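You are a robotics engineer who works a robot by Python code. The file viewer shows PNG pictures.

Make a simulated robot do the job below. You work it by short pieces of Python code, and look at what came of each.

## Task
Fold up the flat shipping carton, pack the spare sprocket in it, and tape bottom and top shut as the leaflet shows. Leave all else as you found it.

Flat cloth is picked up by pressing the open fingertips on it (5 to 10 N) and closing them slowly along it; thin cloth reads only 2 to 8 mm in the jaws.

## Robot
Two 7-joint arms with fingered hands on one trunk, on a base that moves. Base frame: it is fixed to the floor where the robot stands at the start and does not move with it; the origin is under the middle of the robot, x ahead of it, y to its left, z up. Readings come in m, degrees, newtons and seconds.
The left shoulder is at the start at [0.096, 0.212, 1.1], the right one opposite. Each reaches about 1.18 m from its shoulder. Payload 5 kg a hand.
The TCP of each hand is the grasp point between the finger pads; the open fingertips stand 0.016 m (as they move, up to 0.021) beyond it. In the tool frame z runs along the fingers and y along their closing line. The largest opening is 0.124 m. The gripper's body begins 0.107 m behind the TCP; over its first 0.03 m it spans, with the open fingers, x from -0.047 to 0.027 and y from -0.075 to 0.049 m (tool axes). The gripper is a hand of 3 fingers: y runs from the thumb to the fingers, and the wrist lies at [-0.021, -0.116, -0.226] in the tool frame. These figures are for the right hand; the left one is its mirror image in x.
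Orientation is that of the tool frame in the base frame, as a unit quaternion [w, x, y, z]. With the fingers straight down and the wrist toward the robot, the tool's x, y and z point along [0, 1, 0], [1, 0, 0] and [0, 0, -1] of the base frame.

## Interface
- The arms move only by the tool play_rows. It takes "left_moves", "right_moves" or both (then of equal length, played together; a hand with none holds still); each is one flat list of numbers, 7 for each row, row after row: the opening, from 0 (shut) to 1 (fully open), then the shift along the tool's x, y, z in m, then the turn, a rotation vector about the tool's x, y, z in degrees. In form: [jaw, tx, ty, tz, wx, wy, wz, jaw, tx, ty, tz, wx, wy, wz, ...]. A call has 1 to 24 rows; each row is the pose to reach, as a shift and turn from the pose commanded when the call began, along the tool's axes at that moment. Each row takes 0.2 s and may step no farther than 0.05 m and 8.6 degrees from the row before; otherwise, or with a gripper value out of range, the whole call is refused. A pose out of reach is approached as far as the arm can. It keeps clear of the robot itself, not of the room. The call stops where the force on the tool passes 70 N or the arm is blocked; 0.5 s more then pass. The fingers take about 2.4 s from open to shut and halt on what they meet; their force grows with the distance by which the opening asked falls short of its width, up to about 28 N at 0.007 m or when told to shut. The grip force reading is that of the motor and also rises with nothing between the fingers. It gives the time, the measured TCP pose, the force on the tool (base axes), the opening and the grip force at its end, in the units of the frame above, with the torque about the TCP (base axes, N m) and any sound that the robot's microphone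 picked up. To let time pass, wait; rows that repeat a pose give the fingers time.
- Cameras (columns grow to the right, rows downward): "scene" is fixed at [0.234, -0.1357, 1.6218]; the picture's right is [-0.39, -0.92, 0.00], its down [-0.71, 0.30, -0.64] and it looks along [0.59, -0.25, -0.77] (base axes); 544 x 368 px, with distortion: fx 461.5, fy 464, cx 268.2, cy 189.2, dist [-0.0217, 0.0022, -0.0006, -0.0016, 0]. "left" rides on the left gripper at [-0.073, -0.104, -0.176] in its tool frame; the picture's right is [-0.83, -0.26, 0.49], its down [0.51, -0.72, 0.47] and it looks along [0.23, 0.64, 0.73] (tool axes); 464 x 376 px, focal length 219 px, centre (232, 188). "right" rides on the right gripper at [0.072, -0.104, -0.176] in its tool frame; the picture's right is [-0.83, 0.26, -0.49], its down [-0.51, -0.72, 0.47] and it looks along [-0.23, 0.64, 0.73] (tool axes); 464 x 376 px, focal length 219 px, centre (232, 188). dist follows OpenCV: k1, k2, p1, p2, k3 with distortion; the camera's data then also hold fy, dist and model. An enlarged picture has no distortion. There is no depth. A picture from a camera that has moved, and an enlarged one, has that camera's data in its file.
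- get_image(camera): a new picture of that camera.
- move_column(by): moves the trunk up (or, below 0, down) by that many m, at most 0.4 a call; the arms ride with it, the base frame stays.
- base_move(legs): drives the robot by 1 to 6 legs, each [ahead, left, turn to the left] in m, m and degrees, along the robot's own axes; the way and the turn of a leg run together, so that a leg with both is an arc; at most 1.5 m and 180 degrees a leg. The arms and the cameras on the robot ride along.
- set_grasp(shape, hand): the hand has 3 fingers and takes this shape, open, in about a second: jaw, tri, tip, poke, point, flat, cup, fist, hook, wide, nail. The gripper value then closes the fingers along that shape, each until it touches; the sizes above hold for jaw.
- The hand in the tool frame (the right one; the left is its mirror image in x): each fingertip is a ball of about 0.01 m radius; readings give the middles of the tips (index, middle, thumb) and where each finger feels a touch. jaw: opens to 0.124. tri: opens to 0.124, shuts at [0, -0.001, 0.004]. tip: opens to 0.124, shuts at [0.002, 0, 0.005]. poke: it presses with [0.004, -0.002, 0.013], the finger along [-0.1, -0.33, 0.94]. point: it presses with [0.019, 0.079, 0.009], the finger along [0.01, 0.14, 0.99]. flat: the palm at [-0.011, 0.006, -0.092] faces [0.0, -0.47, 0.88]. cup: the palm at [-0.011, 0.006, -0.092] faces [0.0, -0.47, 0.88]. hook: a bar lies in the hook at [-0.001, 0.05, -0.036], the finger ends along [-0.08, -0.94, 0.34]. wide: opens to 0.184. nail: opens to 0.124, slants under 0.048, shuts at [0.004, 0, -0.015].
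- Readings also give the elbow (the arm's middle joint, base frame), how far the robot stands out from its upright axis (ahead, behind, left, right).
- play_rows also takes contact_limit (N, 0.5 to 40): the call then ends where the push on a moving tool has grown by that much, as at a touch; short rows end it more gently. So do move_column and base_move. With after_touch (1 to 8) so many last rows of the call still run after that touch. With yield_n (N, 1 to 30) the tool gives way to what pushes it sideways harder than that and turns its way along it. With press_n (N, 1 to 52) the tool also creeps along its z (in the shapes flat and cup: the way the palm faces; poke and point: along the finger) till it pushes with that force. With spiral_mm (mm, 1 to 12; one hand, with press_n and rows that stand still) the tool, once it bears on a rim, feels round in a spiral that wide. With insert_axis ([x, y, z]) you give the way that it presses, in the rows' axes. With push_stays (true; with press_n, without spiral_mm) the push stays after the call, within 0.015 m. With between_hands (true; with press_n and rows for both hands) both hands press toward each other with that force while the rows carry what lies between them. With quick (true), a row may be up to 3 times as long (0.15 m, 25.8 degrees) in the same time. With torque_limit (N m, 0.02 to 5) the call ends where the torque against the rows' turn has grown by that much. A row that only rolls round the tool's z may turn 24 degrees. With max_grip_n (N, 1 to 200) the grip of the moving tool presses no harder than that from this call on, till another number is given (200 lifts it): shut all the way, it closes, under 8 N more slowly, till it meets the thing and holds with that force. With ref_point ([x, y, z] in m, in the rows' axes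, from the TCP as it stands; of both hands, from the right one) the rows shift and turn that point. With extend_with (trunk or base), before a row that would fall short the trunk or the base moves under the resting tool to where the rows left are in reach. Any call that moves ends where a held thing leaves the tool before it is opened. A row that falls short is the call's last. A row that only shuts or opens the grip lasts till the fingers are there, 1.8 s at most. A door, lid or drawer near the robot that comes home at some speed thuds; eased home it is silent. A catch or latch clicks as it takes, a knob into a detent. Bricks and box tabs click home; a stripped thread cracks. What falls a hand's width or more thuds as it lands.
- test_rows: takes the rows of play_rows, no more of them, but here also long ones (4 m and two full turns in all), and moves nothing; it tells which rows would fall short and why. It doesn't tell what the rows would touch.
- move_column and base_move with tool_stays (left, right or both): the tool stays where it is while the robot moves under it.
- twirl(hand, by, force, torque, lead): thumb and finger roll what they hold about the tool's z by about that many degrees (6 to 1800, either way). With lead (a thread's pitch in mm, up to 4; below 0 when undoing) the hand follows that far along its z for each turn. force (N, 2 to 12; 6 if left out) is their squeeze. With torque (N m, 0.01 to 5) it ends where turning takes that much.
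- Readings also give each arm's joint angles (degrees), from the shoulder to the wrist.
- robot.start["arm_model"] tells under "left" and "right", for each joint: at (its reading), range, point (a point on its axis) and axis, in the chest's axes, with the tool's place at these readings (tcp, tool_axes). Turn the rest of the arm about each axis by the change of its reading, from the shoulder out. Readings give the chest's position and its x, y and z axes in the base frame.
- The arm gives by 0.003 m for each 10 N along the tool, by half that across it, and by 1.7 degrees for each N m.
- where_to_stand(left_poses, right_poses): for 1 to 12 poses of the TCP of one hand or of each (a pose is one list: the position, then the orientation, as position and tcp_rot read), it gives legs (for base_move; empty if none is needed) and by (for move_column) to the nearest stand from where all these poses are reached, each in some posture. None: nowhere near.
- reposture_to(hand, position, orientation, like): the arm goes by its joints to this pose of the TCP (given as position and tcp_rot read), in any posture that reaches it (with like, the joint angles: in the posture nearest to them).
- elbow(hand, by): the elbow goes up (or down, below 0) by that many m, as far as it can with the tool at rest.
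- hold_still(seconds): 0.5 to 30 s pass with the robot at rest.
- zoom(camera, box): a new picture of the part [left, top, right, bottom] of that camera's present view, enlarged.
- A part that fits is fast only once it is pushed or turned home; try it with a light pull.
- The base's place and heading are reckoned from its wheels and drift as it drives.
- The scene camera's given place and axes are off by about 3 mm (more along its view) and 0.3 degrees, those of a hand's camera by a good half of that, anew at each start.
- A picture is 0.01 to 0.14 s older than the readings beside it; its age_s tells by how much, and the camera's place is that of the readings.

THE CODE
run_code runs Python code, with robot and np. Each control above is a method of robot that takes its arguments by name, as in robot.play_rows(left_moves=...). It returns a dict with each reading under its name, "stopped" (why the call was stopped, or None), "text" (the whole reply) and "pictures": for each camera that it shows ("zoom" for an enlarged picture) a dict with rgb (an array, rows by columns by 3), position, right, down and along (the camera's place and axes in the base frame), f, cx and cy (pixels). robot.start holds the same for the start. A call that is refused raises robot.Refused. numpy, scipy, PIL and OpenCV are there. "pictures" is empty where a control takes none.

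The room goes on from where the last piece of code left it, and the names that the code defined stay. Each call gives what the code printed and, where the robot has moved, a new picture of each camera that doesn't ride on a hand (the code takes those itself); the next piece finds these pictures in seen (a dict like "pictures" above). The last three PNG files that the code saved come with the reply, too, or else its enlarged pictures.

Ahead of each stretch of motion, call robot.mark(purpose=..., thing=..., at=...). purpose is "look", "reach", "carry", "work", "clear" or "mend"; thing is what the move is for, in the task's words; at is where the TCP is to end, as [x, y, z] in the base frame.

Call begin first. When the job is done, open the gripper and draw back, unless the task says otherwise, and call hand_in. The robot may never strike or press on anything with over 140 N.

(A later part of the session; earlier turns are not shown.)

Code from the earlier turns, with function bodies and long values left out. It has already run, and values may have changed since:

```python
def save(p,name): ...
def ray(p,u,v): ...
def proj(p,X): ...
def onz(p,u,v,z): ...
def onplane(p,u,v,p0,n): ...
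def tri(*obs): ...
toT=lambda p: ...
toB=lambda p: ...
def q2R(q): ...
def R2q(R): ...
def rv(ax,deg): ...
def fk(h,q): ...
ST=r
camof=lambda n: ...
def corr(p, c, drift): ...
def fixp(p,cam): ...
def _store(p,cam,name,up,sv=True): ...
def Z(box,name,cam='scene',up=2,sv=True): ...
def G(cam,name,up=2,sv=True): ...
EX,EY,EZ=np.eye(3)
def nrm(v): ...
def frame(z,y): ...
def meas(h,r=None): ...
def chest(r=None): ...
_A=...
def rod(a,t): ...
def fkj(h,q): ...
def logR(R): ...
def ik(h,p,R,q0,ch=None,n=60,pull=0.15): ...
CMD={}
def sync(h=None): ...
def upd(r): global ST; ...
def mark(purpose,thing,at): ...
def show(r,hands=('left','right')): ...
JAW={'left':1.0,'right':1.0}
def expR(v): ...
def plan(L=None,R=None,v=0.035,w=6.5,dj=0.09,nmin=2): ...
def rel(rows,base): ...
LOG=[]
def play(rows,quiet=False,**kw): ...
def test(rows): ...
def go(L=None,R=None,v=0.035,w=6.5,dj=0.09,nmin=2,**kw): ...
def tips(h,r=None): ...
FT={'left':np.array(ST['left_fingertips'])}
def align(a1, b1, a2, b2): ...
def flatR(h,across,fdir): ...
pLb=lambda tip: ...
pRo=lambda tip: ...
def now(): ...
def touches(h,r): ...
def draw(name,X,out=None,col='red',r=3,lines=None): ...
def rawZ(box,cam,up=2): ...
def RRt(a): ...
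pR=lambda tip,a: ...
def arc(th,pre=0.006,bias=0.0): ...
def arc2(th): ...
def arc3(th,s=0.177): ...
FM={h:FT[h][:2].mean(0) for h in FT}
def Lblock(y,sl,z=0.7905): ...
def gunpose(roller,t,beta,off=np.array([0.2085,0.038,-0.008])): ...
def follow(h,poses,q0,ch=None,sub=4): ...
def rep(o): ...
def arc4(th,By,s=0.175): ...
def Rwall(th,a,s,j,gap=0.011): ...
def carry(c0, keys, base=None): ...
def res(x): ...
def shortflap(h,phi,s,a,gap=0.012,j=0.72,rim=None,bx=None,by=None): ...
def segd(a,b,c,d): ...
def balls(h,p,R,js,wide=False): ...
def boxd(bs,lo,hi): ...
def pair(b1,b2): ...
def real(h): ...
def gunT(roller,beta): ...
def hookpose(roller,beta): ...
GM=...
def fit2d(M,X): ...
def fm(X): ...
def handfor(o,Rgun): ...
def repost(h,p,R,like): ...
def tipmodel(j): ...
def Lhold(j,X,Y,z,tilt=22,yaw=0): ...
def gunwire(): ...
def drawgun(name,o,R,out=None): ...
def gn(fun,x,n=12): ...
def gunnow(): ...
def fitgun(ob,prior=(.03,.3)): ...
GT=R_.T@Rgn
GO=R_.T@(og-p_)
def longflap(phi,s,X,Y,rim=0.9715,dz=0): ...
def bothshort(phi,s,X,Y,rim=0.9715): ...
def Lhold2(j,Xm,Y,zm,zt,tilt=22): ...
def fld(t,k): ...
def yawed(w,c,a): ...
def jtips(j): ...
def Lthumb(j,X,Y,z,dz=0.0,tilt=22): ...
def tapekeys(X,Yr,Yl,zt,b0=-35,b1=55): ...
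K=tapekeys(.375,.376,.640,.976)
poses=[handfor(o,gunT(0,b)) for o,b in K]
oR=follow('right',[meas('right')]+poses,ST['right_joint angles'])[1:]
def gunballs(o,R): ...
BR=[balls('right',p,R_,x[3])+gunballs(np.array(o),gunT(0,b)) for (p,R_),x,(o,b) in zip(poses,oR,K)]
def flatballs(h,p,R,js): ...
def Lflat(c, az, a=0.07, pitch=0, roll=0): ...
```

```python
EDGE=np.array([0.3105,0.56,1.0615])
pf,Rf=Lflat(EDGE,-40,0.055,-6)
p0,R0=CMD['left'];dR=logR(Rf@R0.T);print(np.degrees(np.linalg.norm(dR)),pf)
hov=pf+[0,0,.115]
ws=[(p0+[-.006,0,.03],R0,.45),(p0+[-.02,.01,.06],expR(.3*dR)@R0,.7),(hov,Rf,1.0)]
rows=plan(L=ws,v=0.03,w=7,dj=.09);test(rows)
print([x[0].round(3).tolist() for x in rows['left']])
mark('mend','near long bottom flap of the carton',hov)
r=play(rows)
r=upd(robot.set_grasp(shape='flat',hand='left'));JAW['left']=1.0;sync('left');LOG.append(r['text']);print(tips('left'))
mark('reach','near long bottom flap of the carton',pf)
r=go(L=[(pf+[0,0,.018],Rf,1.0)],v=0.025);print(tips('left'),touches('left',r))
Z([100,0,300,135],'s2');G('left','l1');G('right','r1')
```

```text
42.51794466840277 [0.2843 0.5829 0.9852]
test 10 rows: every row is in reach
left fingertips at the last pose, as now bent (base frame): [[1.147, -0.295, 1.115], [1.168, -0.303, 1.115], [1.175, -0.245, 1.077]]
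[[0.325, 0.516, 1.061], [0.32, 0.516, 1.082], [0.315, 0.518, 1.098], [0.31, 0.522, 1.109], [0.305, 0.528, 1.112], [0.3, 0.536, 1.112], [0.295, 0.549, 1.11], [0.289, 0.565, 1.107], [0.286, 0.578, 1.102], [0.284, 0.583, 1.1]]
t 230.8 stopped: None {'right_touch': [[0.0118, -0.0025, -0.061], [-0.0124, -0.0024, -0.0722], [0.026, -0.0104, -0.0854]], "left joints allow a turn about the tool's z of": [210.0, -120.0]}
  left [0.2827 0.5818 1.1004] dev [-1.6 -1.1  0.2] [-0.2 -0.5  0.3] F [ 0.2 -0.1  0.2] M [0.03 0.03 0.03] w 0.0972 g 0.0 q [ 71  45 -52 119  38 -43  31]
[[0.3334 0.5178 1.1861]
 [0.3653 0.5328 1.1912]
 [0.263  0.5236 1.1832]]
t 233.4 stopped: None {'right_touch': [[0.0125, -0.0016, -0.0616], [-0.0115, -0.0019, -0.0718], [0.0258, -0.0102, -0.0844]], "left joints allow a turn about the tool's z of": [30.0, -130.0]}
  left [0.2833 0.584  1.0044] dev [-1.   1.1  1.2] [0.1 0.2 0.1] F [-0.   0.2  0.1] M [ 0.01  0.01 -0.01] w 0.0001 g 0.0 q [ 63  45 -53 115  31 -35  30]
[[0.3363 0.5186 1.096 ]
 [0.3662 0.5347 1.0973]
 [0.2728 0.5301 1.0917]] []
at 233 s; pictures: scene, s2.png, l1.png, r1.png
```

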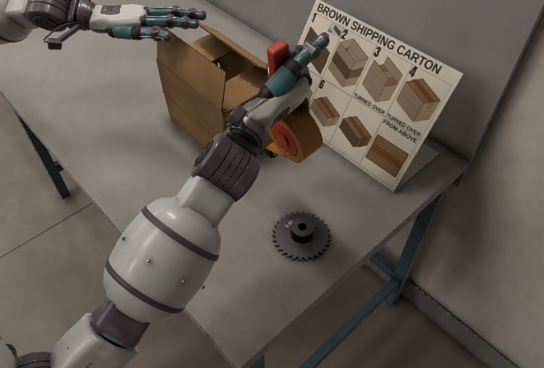

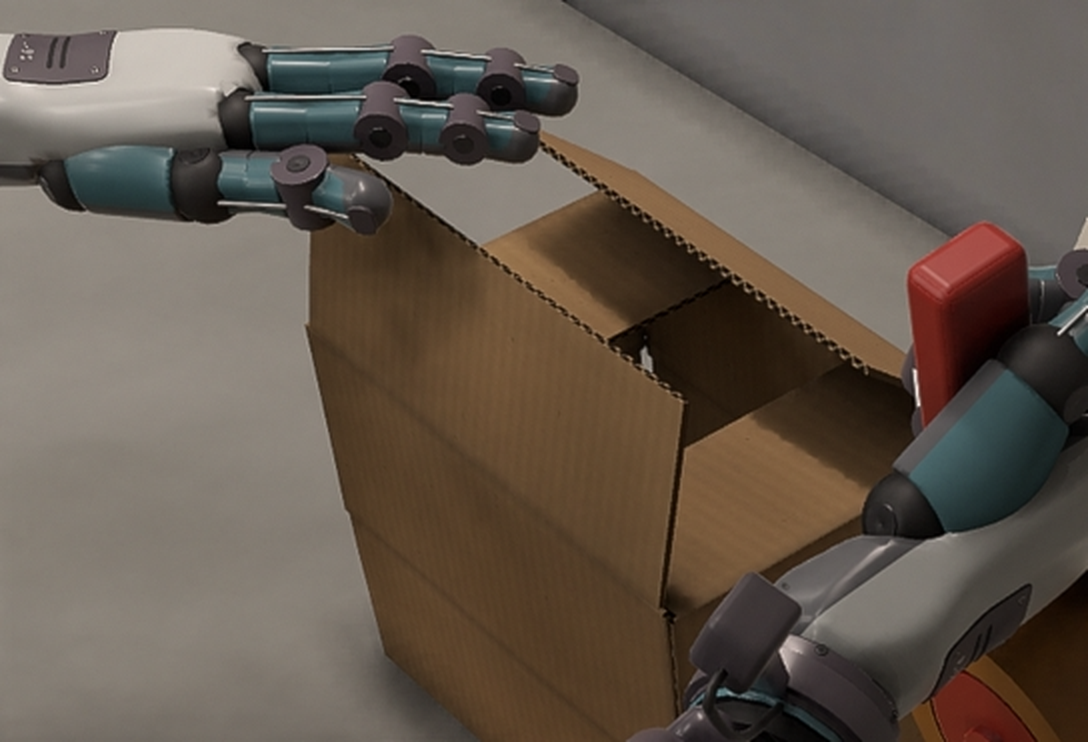

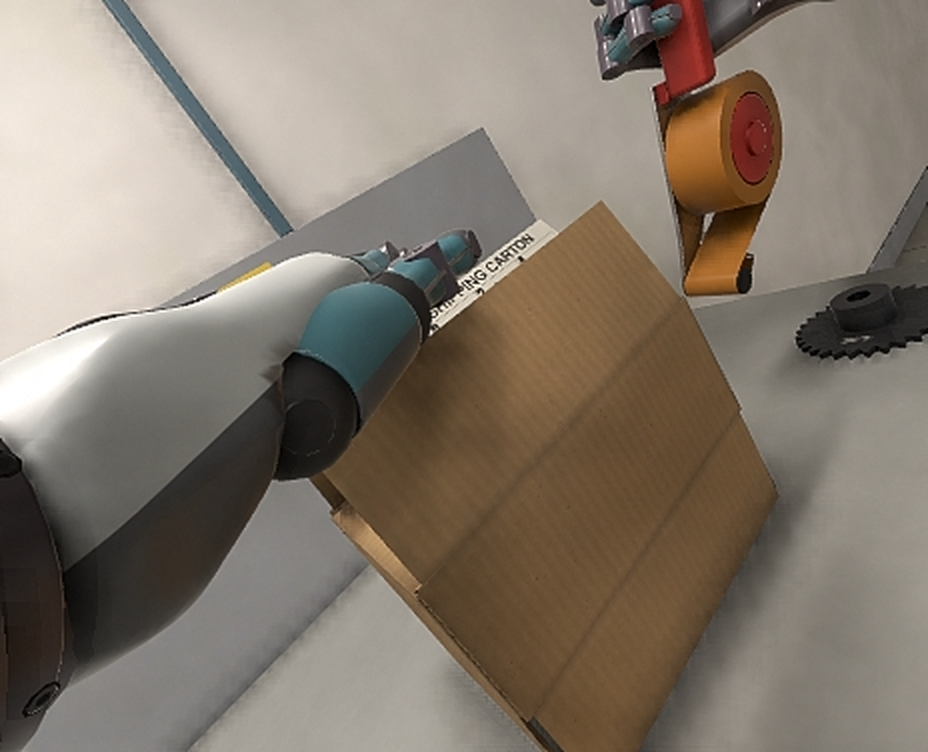

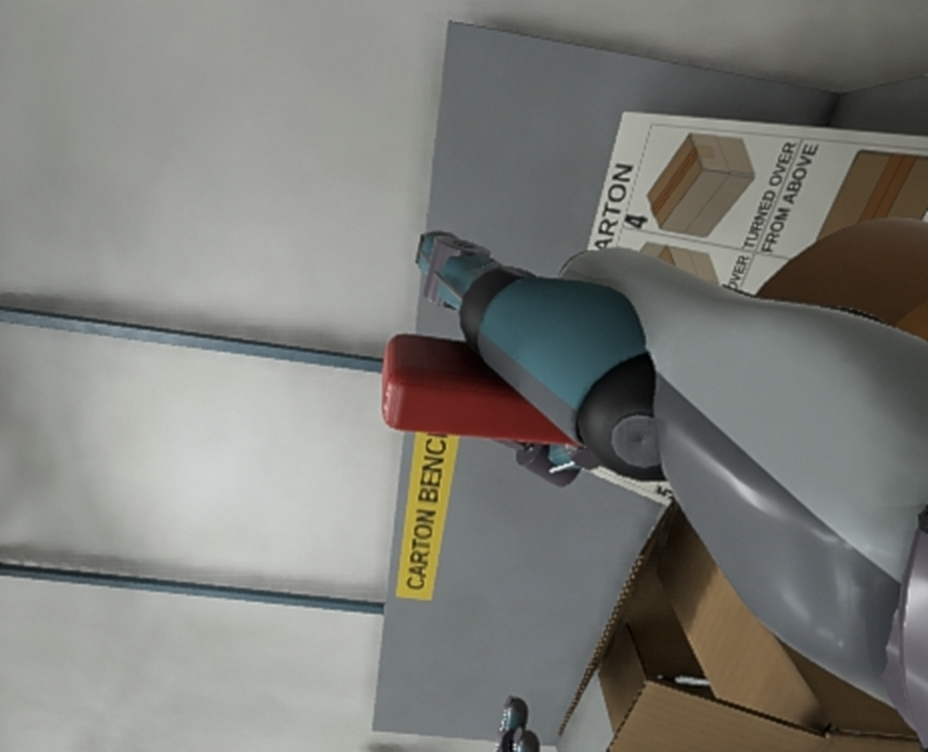

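```python
mark('work','near long bottom flap of the carton',pf+[.028,0,-.012])
r=go(L=[(pf+[0,0,-.008],Rf,1.0)],v=0.005,contact_limit=3);print(tips('left'),touches('left',r))
p0,R0=CMD['left']
def arc(a0,a1,n): 
    t=np.radians(a0+(a1-a0)*(0.5-0.5*np.cos(np.pi*np.arange(1,n+1)/n)));t0=np.radians(a0)
    return np.c_[.09*(np.sin(t)-np.sin(t0)),0*t,.09*(np.cos(t)-np.cos(t0))]
rows=[(p0,R0,1.)]*4+[(p0+d,R0,1.) for d in arc(13,33,9)]
r=play({'left':rows},press_n=11);print(tips('left'),touches('left',r))
Z([100,0,300,135],'s2');G('left','l1');G('right','r1')
```

```text
t 235.1 stopped: None {'right_touch': [[0.0126, -0.0017, -0.061], [-0.0117, -0.002, -0.0722], [0.026, -0.0101, -0.0851]], "left joints allow a turn about the tool's z of": [30.0, -140.0]}
  left [0.2838 0.5837 0.9766] dev [-0.5  0.8 -0.6] [0.1 0.2 0.1] F [ 0.2  0.2 -0.1] M [-0.03  0.02 -0.01] w 0.0001 g 0.0 q [ 61  44 -53 113  29 -33  30]
[[0.3367 0.5184 1.0682]
 [0.3666 0.5345 1.0695]
 [0.2705 0.5282 1.0631]] []
t 237.9 stopped: None {'left_touch': [[-0.0178, 0.0862, -0.0499], None, None], 'right_touch': [[0.0117, -0.0023, -0.0612], [-0.0121, -0.002, -0.0719], [0.0259, -0.0101, -0.0845]], "left joints allow a turn about the tool's z of": [20.0, -150.0]}
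  left [0.312  0.5808 0.9563] dev [0. 0. 0.] [0. 0. 0.] F [-0.1 -0.6  7.4] M [-0.25 -0.21 -0.02] w 0.0001 g 0.1 q [ 61  42 -54 108  30 -29  28]
[[0.3634 0.5159 1.0492]
 [0.3933 0.532  1.0508]
 [0.2973 0.5258 1.0429]] [[0.3327, 0.5398, 1.0464], None, None]
at 238 s; pictures: scene, s2.png, l1.png, r1.png
```

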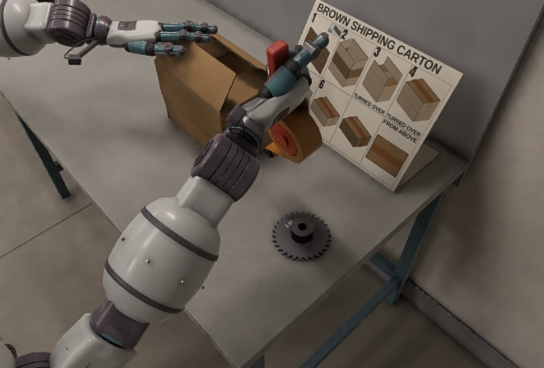

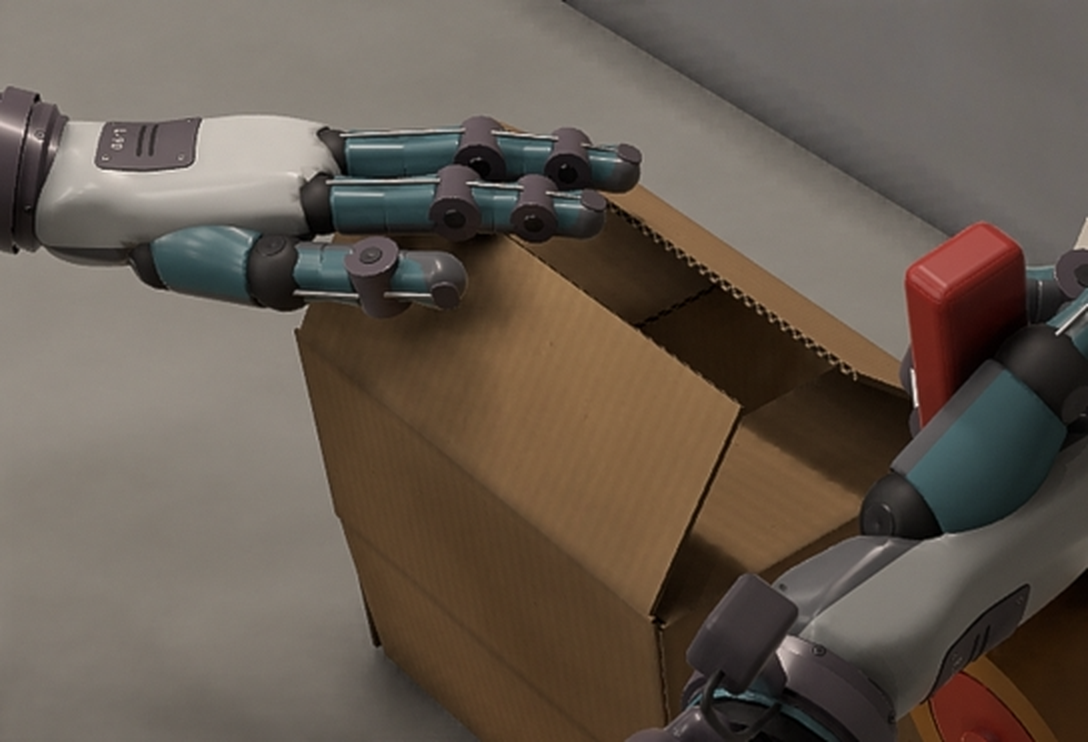

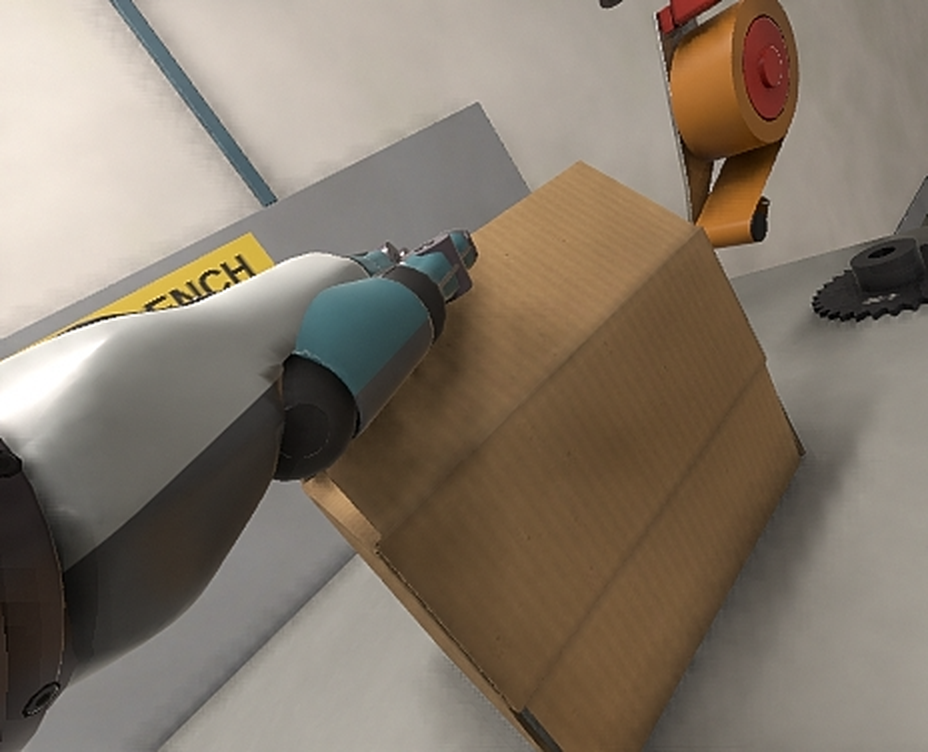

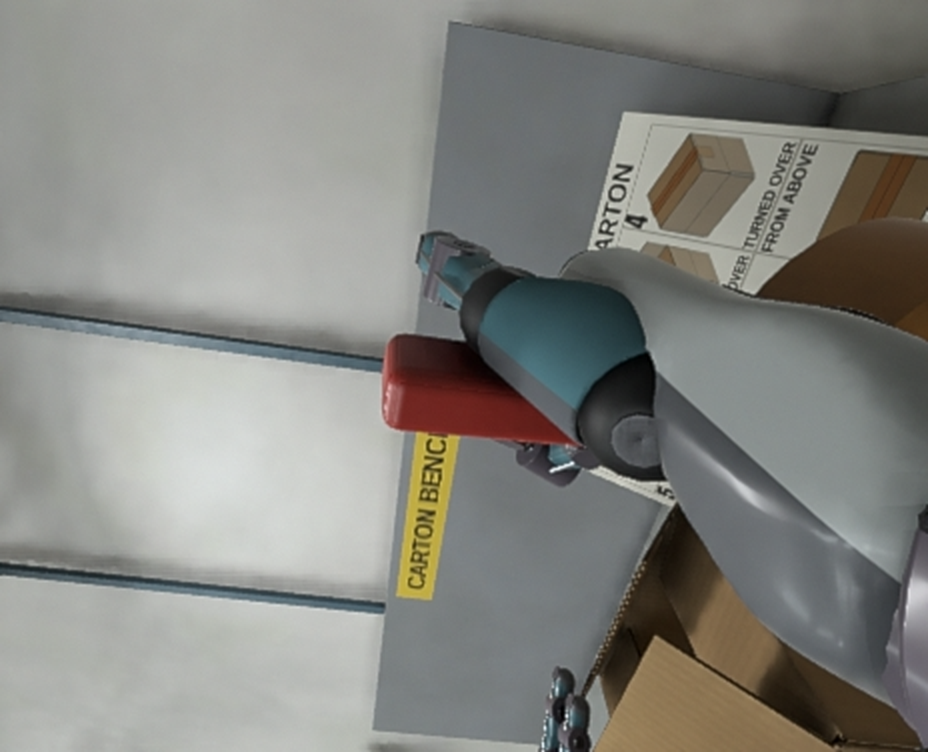

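```python
for nm,ob in [('nearR top',[('l1',581,162),('s2',740,406),('r1',656,636)]),('nearR rim',[('l1',700,226),('s2',653,616)]),('nearL rim',[('l1',377,545),('s2',296,328)]),('far flap R free',[('s2',856,374),('r1',662,520)])]:
    X,e=tri(*ob);print(nm,X.round(4),(e*1000).round(1))
print(onz('s2',856,374,1.0298),onz('s2',610,201,1.0298))
c=np.array([0.3327,0.5398,1.0464]);p0,R0=meas('left');T0=tips('left');HN=np.array([0.2825,0.972]);HF=np.array([0.4635,0.972])
def hp(phi,th,dz=0,dx=0):
    r_=np.hypot(c[0]-HN[0],c[2]-HN[1]);e=np.array([HN[0]+r_*np.sin(np.radians(phi))+dx,c[1],HN[1]+r_*np.cos(np.radians(phi))+dz]);Q=rv(EY,th)
    return (e+Q@(p0-c),Q@R0,1.0),(T0-c)@Q.T+e
print('phi now',np.degrees(np.arctan2(c[0]-HN[0],c[2]-HN[1])))
for phi,th in [(34,0),(41,4),(44,16),(47,26),(53,27),(60,22),(70,14),(78,8),(83,6)]:
    w,T=hp(phi,th);d=T[1][[0,2]]-HF;af=max(50,np.degrees(np.arctan2(-d[0],d[1])+np.arcsin(.012/np.linalg.norm(d))))
    ef=HF+.09*np.array([-np.sin(np.radians(af)),np.cos(np.radians(af))])+[0,.002]
    d=T[2][[0,2]]-HN;an=np.degrees(np.arctan2(d[0],d[1])+np.arcsin(.012/np.linalg.norm(d)))
    print(phi,th,T[:,[0,2]].round(4).tolist(),'far %.0f'%af,'index-edge',((T[0][[0,2]]-ef)*1000).round(0),'thumb would give %.0f'%an)
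```

```text
nearR top [0.3312 0.3791 1.0449] [0.5 0.8 0.3]
nearR rim [0.2795 0.3778 0.9725] [0.5 0.5]
nearL rim [0.2842 0.6368 0.9724] [1.3 1.3]
far flap R free [0.3497 0.3188 1.0673] [15.6 15.6]
[0.392  0.3818 1.0298] [0.3974 0.5469 1.0298]
phi now 34.00876758619501
34 0 [[0.3634, 1.0492], [0.3933, 1.0508], [0.2973, 1.0429]] far 50 index-edge [-31.  17.] thumb would give 21
41 4 [[0.3722, 1.0404], [0.4021, 1.0399], [0.3058, 1.0387]] far 50 index-edge [-22.   9.] thumb would give 29
44 16 [[0.3751, 1.0308], [0.4043, 1.0241], [0.3098, 1.0429]] far 57 index-edge [-13.   8.] thumb would give 30
47 26 [[0.3769, 1.0223], [0.4045, 1.0106], [0.3148, 1.0456]] far 67 index-edge [-4. 13.] thumb would give 32
53 27 [[0.3828, 1.0146], [0.4101, 1.0024], [0.321, 1.039]] far 72 index-edge [ 5. 12.] thumb would give 39
60 22 [[0.3897, 1.008], [0.418, 0.9983], [0.3261, 1.0269]] far 73 index-edge [12.  8.] thumb would give 48
70 14 [[0.3973, 0.998], [0.4267, 0.9923], [0.3316, 1.0079]] far 78 index-edge [22.  5.] thumb would give 65
78 8 [[0.401, 0.9892], [0.4309, 0.9866], [0.3347, 0.9921]] far 86 index-edge [27.  8.] thumb would give 81
83 6 [[0.4024, 0.9825], [0.4323, 0.981], [0.336, 0.9831]] far 96 index-edge [28. 17.] thumb would give 91
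at 238 s; pictures: none, as the robot has not moved
```

```python
ws=[hp(*k)[0] for k in [(42.5,3),(45,16),(47.5,26),(53,27)]]
rows=plan(L=ws,v=0.007,w=2.6);test(rows)
mark('work','long bottom flaps of the carton',ws[-1][0])
r=play(rows);print(tips('left'),touches('left',r))
Z([100,0,300,135],'s2');G('left','l1');G('right','r1')
```

```text
test 13 rows: every row is in reach
left fingertips at the last pose, as now bent (base frame): [[1.139, -0.387, 1.008], [1.162, -0.408, 0.996], [1.127, -0.326, 1.034]]
t 241.0 stopped: None {'left_touch': [[-0.0157, 0.0815, -0.0525], [0.0148, 0.1268, -0.0175], None], 'right_touch': [[0.0116, -0.0022, -0.0614], [-0.012, -0.0024, -0.0718], [0.0263, -0.0099, -0.0839]], "left joints allow a turn about the tool's z of": [180.0, -150.0]}
  left [0.2983 0.582  0.9551] dev [ 3.5  1.2 -0. ] [-0.3 -0.7 -0.1] F [ 0.9 -1.  10.3] M [-0.27 -0.57 -0.01] w 0.0001 g 0.0 q [ 73  42 -61 102  61 -44  24]
[[0.3863 0.5167 1.018 ]
 [0.4129 0.5332 1.0041]
 [0.3233 0.5273 1.0395]] [[0.354, 0.5462, 1.0276], [0.4097, 0.5327, 0.9972], None]
at 241 s; pictures: scene, s2.png, l1.png, r1.png
```

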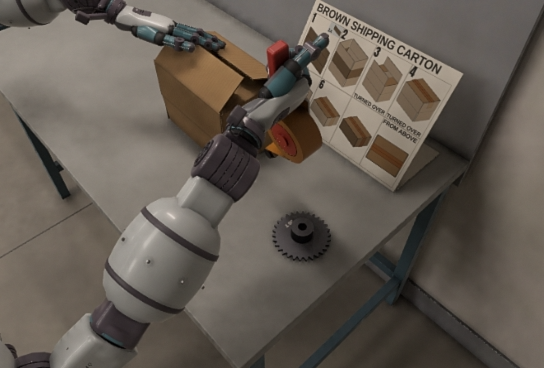

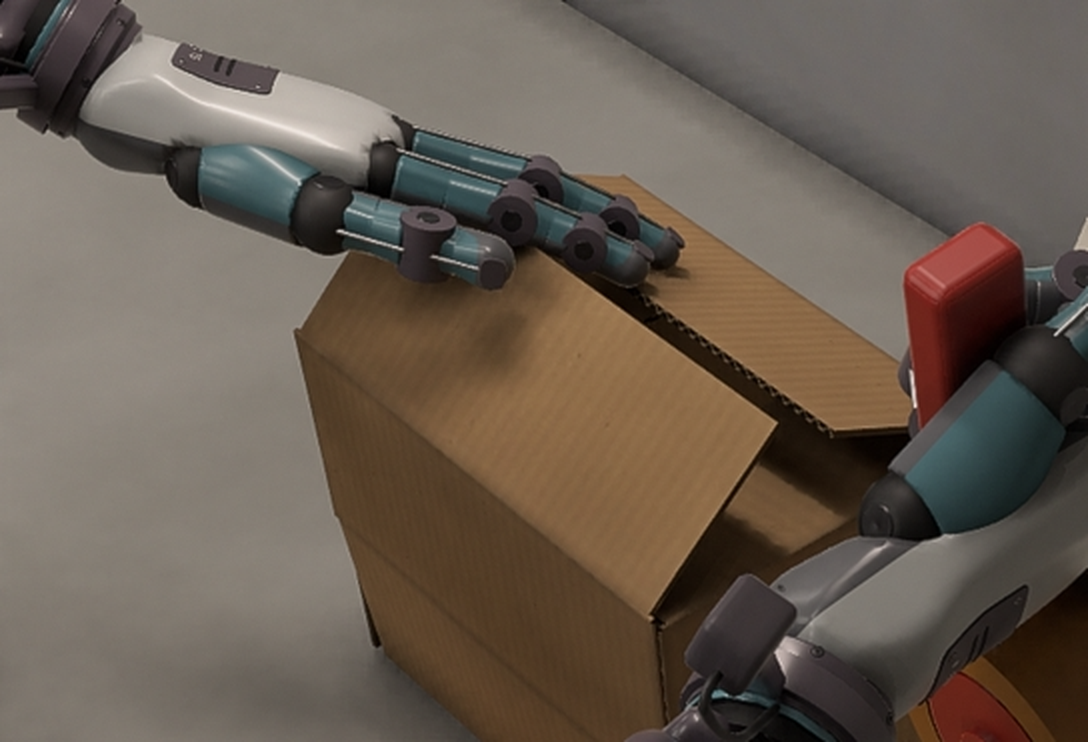

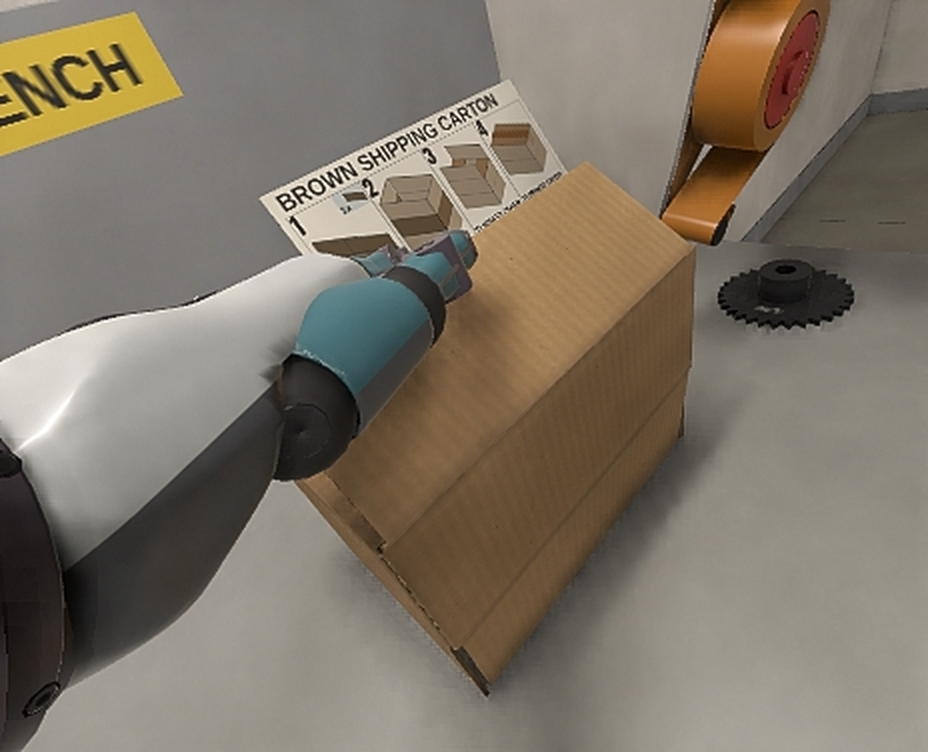

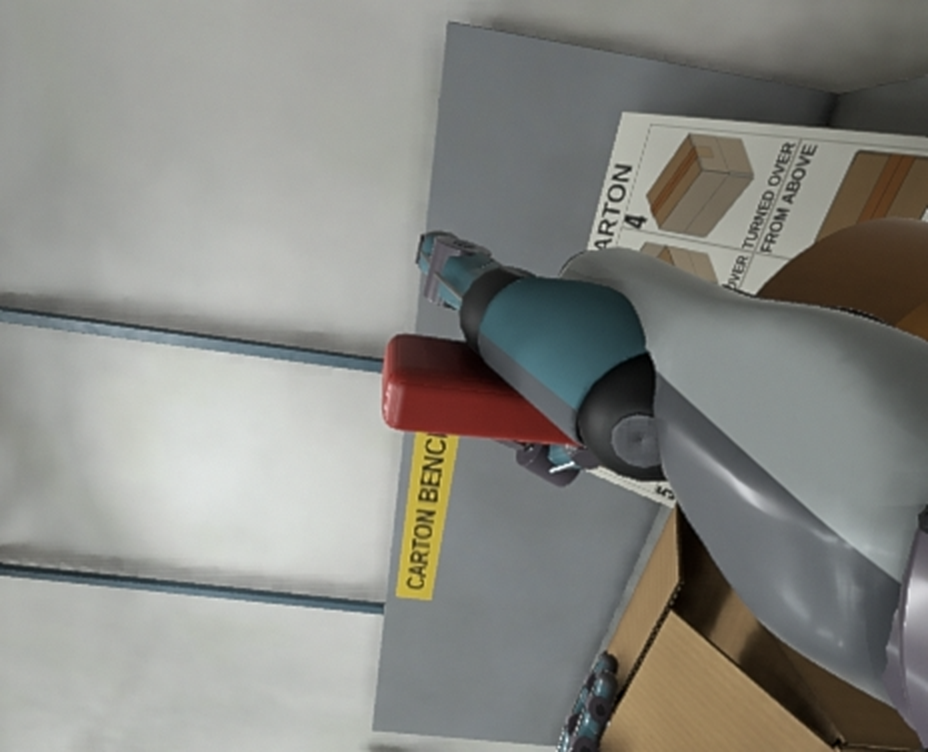

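```python
ws=[hp(*k)[0] for k in [(60,22),(70,14),(78,8)]]+[hp(82,6,dx=-.001)[0]]
mark('work','long bottom flaps of the carton',ws[-1][0])
r=go(L=ws,v=0.007,w=2.6);print(tips('left'),touches('left',r))
Z([100,0,300,135],'s2');G('left','l1');G('right','r1')
```

```text
t 244.2 stopped: None {'left_touch': [[-0.0157, 0.1126, -0.0225], None, [-0.0278, 0.0037, -0.0795]], 'right_touch': [[0.0127, -0.0019, -0.061], [-0.0119, -0.0022, -0.0721], [0.0257, -0.0104, -0.0839]], "left joints allow a turn about the tool's z of": [10.0, -150.0]}
  left [0.3408 0.5818 0.9019] dev [0.4 1.  4.9] [-0.2  0.7 -0.4] F [ 1.5  0.4 18.3] M [-0.37  0.25 -0.2 ] w 0.1189 g 0.1 q [ 65  40 -59  98  41 -26  22]
[[0.3998 0.5173 0.9866]
 [0.432  0.532  0.985 ]
 [0.3363 0.5273 0.9902]] [[0.4004, 0.5183, 0.9784], None, [0.2985, 0.588, 0.9745]]
at 244 s; pictures: scene, s2.png, l1.png, r1.png
```

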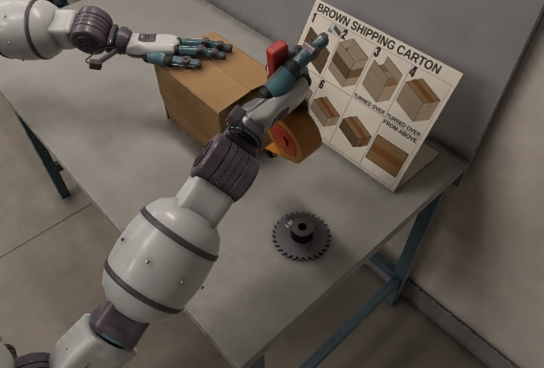

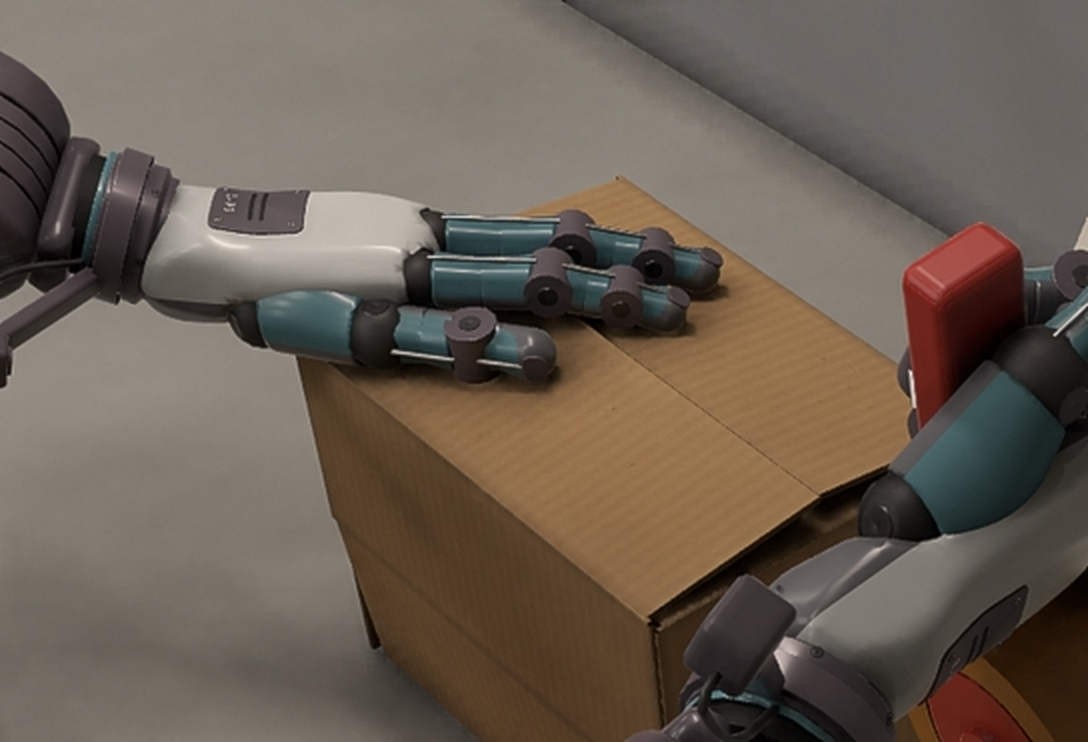

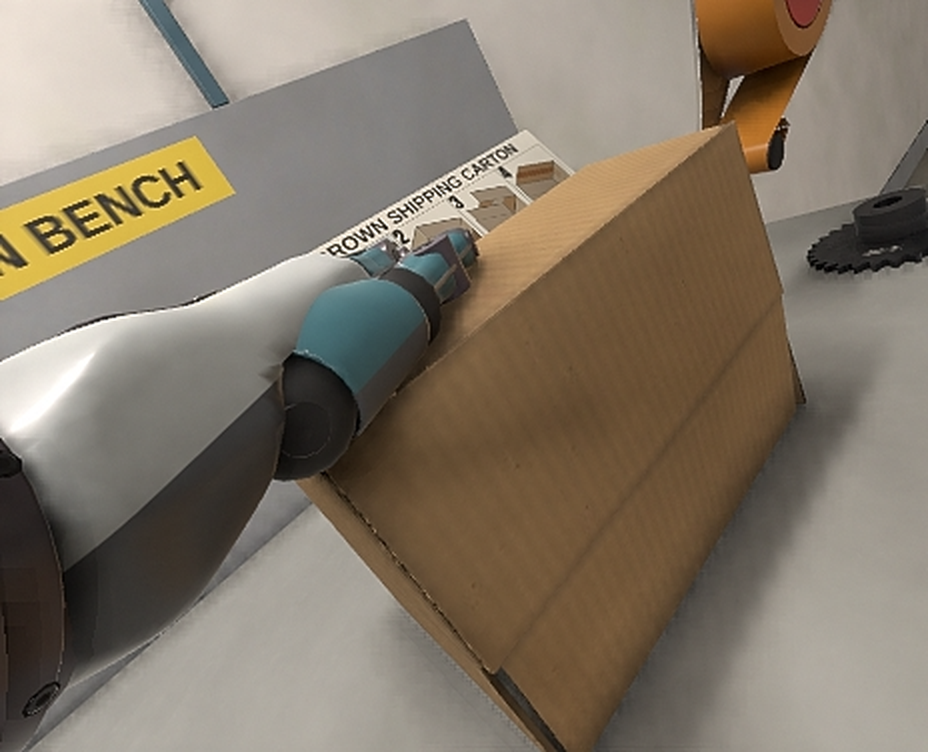

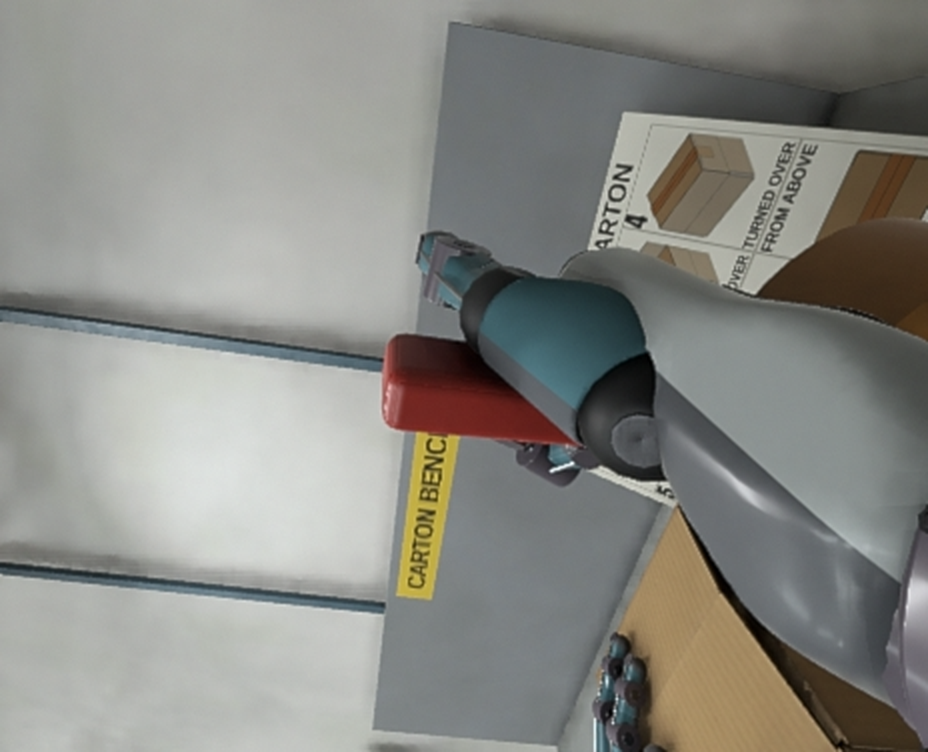

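```python
Z([205,75,275,125],'s3');Z([305,245,455,376],'r3','right');Z([320,20,440,120],'l3','left')
```

```text
at 244 s; pictures: s3.png, r3.png, l3.png
```

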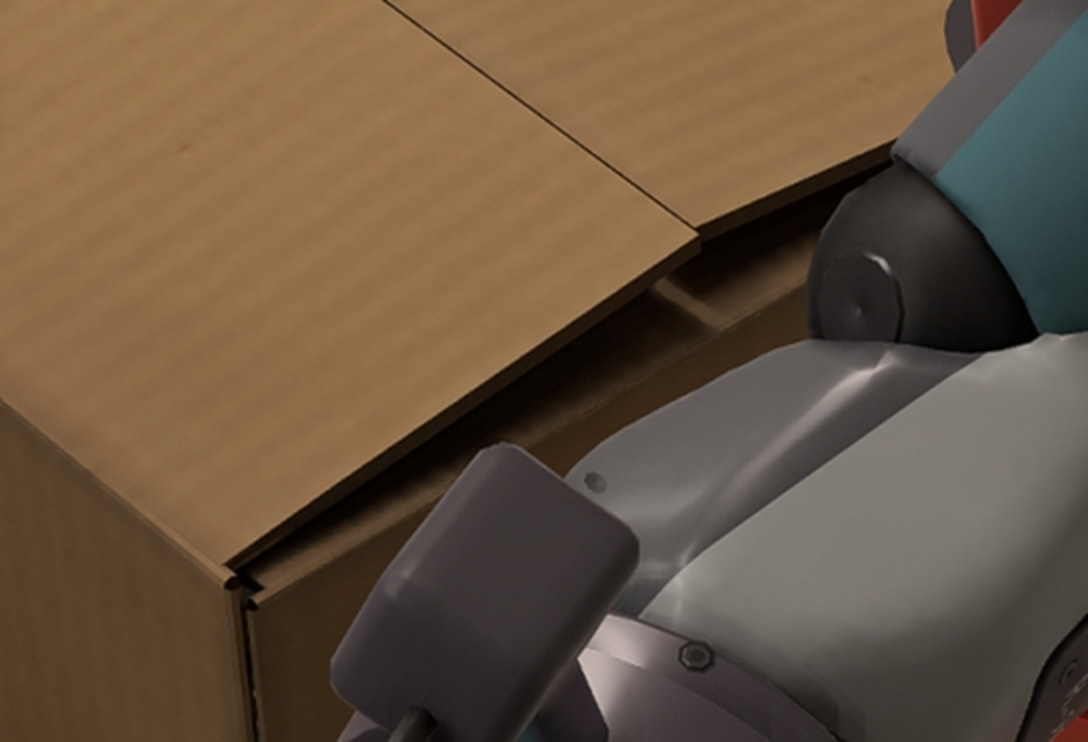

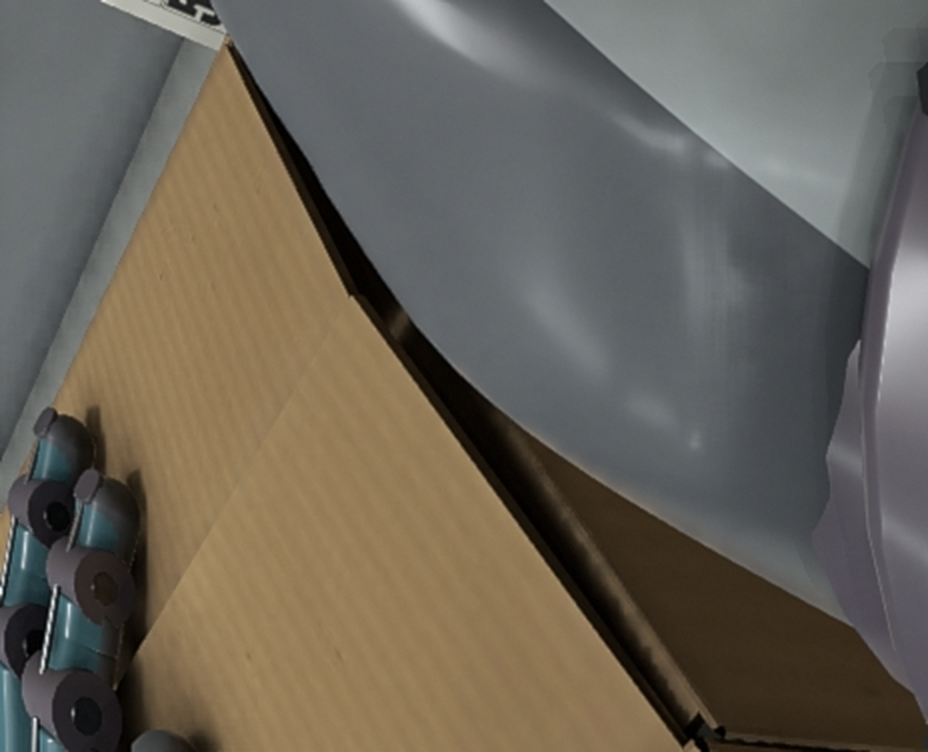

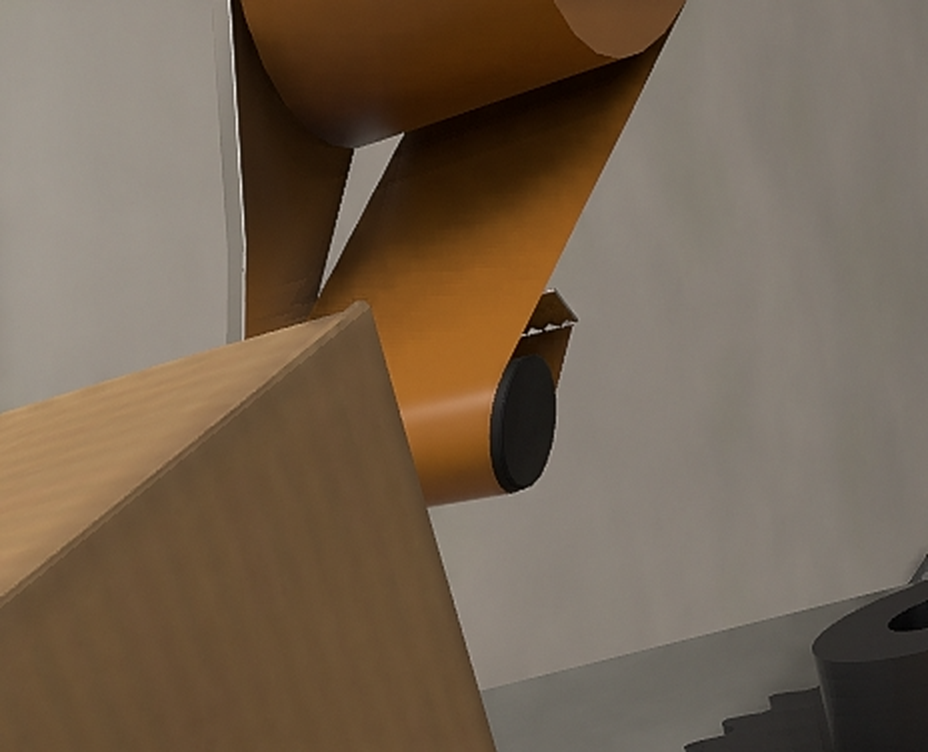

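```python
for nm,ob in [('seam R',[('s3',699,234),('r3',357,296)]),('nearR rim',[('s3',232,577),('r3',690,745),('l3',363,303)]),('endwall top',[('s3',252,603),('r3',718,735)])]:
    X,e=tri(*ob);print(nm,X.round(4),(e*1000).round(1))
print('farR',onz('r3',228,40,.9735),'farL',onz('s2',620,177,.9735),'seam',onz('s3',699,234,.982),onz('s3',385,0,.982),onz('s2',595,322,.982))
print('end wall edge',onz('s3',252,603,.968),onz('s3',805,282,.968),onz('r3',718,735,.968),onz('r3',515,425,.968))
o,Rg_=gunnow();print(o,Rg_.round(3))
drawgun('l3',o,Rg_,'l4');drawgun('l1',o,Rg_,'l5')
```

```text
seam R [0.3716 0.3836 0.9783] [0.2 0.2]
nearR rim [0.2759 0.3765 0.9726] [0.4 0.7 0.4]
endwall top [0.273  0.3675 0.9751] [0.3 0.3]
farR [0.4586 0.3778 0.9735] farL [0.4664 0.6365 0.9735] seam [0.3685 0.3801 0.982 ] [0.3707 0.4561 0.982 ] [0.3778 0.54   0.982 ]
end wall edge [0.2775 0.374  0.968 ] [0.3841 0.3745 0.968 ] [0.277  0.3751 0.968 ] [0.333  0.3738 0.968 ]
[0.3352 0.2558 0.9309] [[ 0.185  0.059  0.981]
 [ 0.057  0.996 -0.071]
 [-0.981  0.069  0.181]]
at 244 s; pictures: l4.png, l5.png
```

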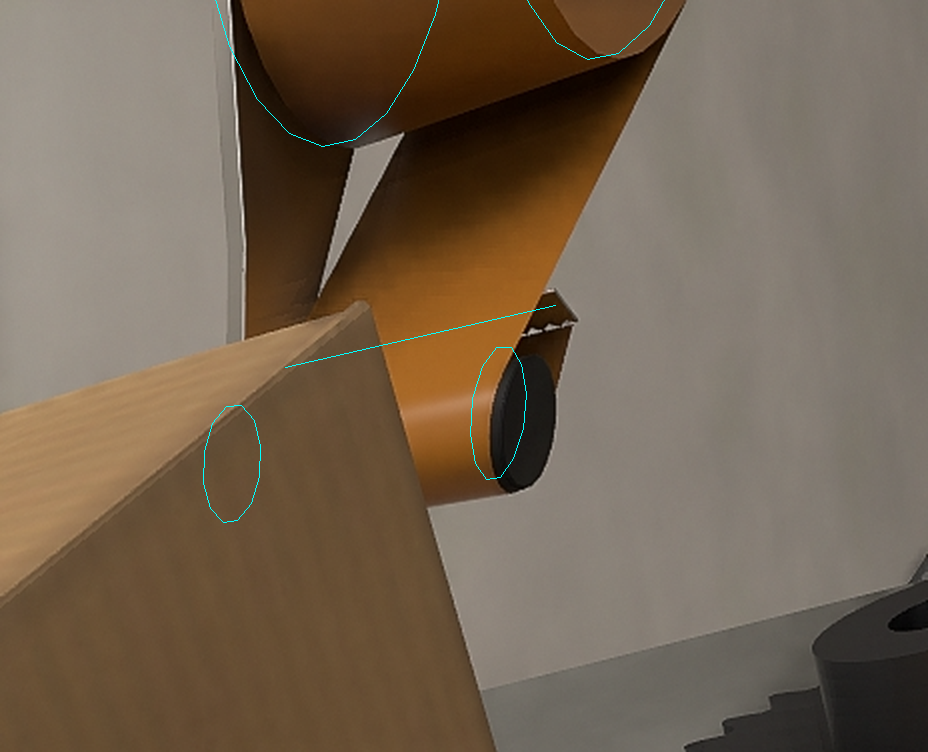

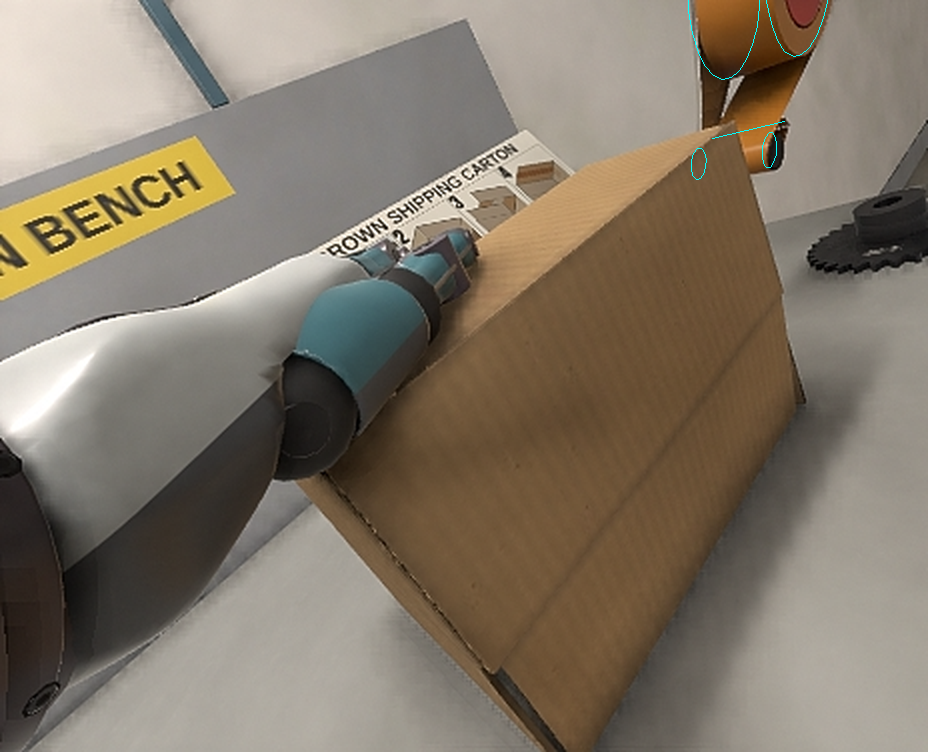

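```python
YAW=-1.0
def gp(x,y,z,b): 
    p_,R_=handfor([x,y,z],rv(EZ,YAW)@gunT(0,b));return (p_,R_,0.0)
pl,Rl=CMD['left'];cb=np.array([0.2985,0.588,0.9745-.005]);fd=rv(EZ,-40)@EX;ld=rv(EZ,-40)@EY
Q=expR(np.radians(3)*ld+np.radians(4)*fd)
wl=(cb+Q@(pl-cb)+[0,0,.002],Q@Rl,1.0)
print(((FT['left']@wl[1].T+wl[0])-(FT['left']@Rl.T+pl)).round(4))
sync('right')
wr=gp(0.3685,0.351,0.9235,-35)
rows=plan(L=[wl],R=[wr],v=0.02,w=3.5);test(rows)
mark('carry','tape gun',wr[0])
r=play(rows);print(tips('left'),touches('left',r))
Z([140,20,340,155],'s2');G('left','l1');G('right','r1')
```

```text
[[-0.0001 -0.001  -0.0038]
 [-0.0001 -0.001  -0.0023]
 [-0.0001 -0.0012 -0.0032]]
test 11 rows: every row is in reach
left fingertips at the last pose, as now bent (base frame): [[1.144, -0.403, 0.971], [1.169, -0.428, 0.973], [1.131, -0.339, 0.976]]
right fingertips at the last pose, as now bent (base frame): [[0.837, -0.486, 1.111], [0.847, -0.471, 1.091], [0.811, -0.565, 1.11]]
t 247.7 stopped: None {'left_touch': [[-0.0145, 0.1148, -0.0241], [0.0158, 0.1265, -0.0165], [-0.0301, 0.0053, -0.0786]], 'right_touch': [[0.0116, -0.002, -0.0613], [-0.0119, -0.002, -0.0718], [0.0258, -0.0098, -0.0849]], "left joints allow a turn about the tool's z of": [20.0, -160.0], "right joints allow a turn about the tool's z of": [150.0, -150.0]}
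  left [0.3408 0.589  0.9016] dev [0.1 1.9 2.7] [-0.6  0.6 -0.1] F [-0.  -2.4 13.4] M [-0.35 -0.02  0.12] w 0.0 g 0.0 q [ 66  40 -60  99  39 -31  21]
  right [0.4038 0.2381 1.1403] dev [ 1.1  0.2 -2.6] [-0.1 -0.2  0.1] F [-0.4  0.6 -4.2] M [-0.03 -0.16 -0.01] w 0.0028 g 28.2 q [ 40  20   3  92  95 -26  79]
[[0.4027 0.5191 0.9825]
 [0.4326 0.5339 0.9822]
 [0.3326 0.5274 0.9849]] [[0.4018, 0.5199, 0.9756], [0.4319, 0.5343, 0.974], [0.2979, 0.5863, 0.9741]]
at 248 s; pictures: scene, s2.png, l1.png, r1.png
```

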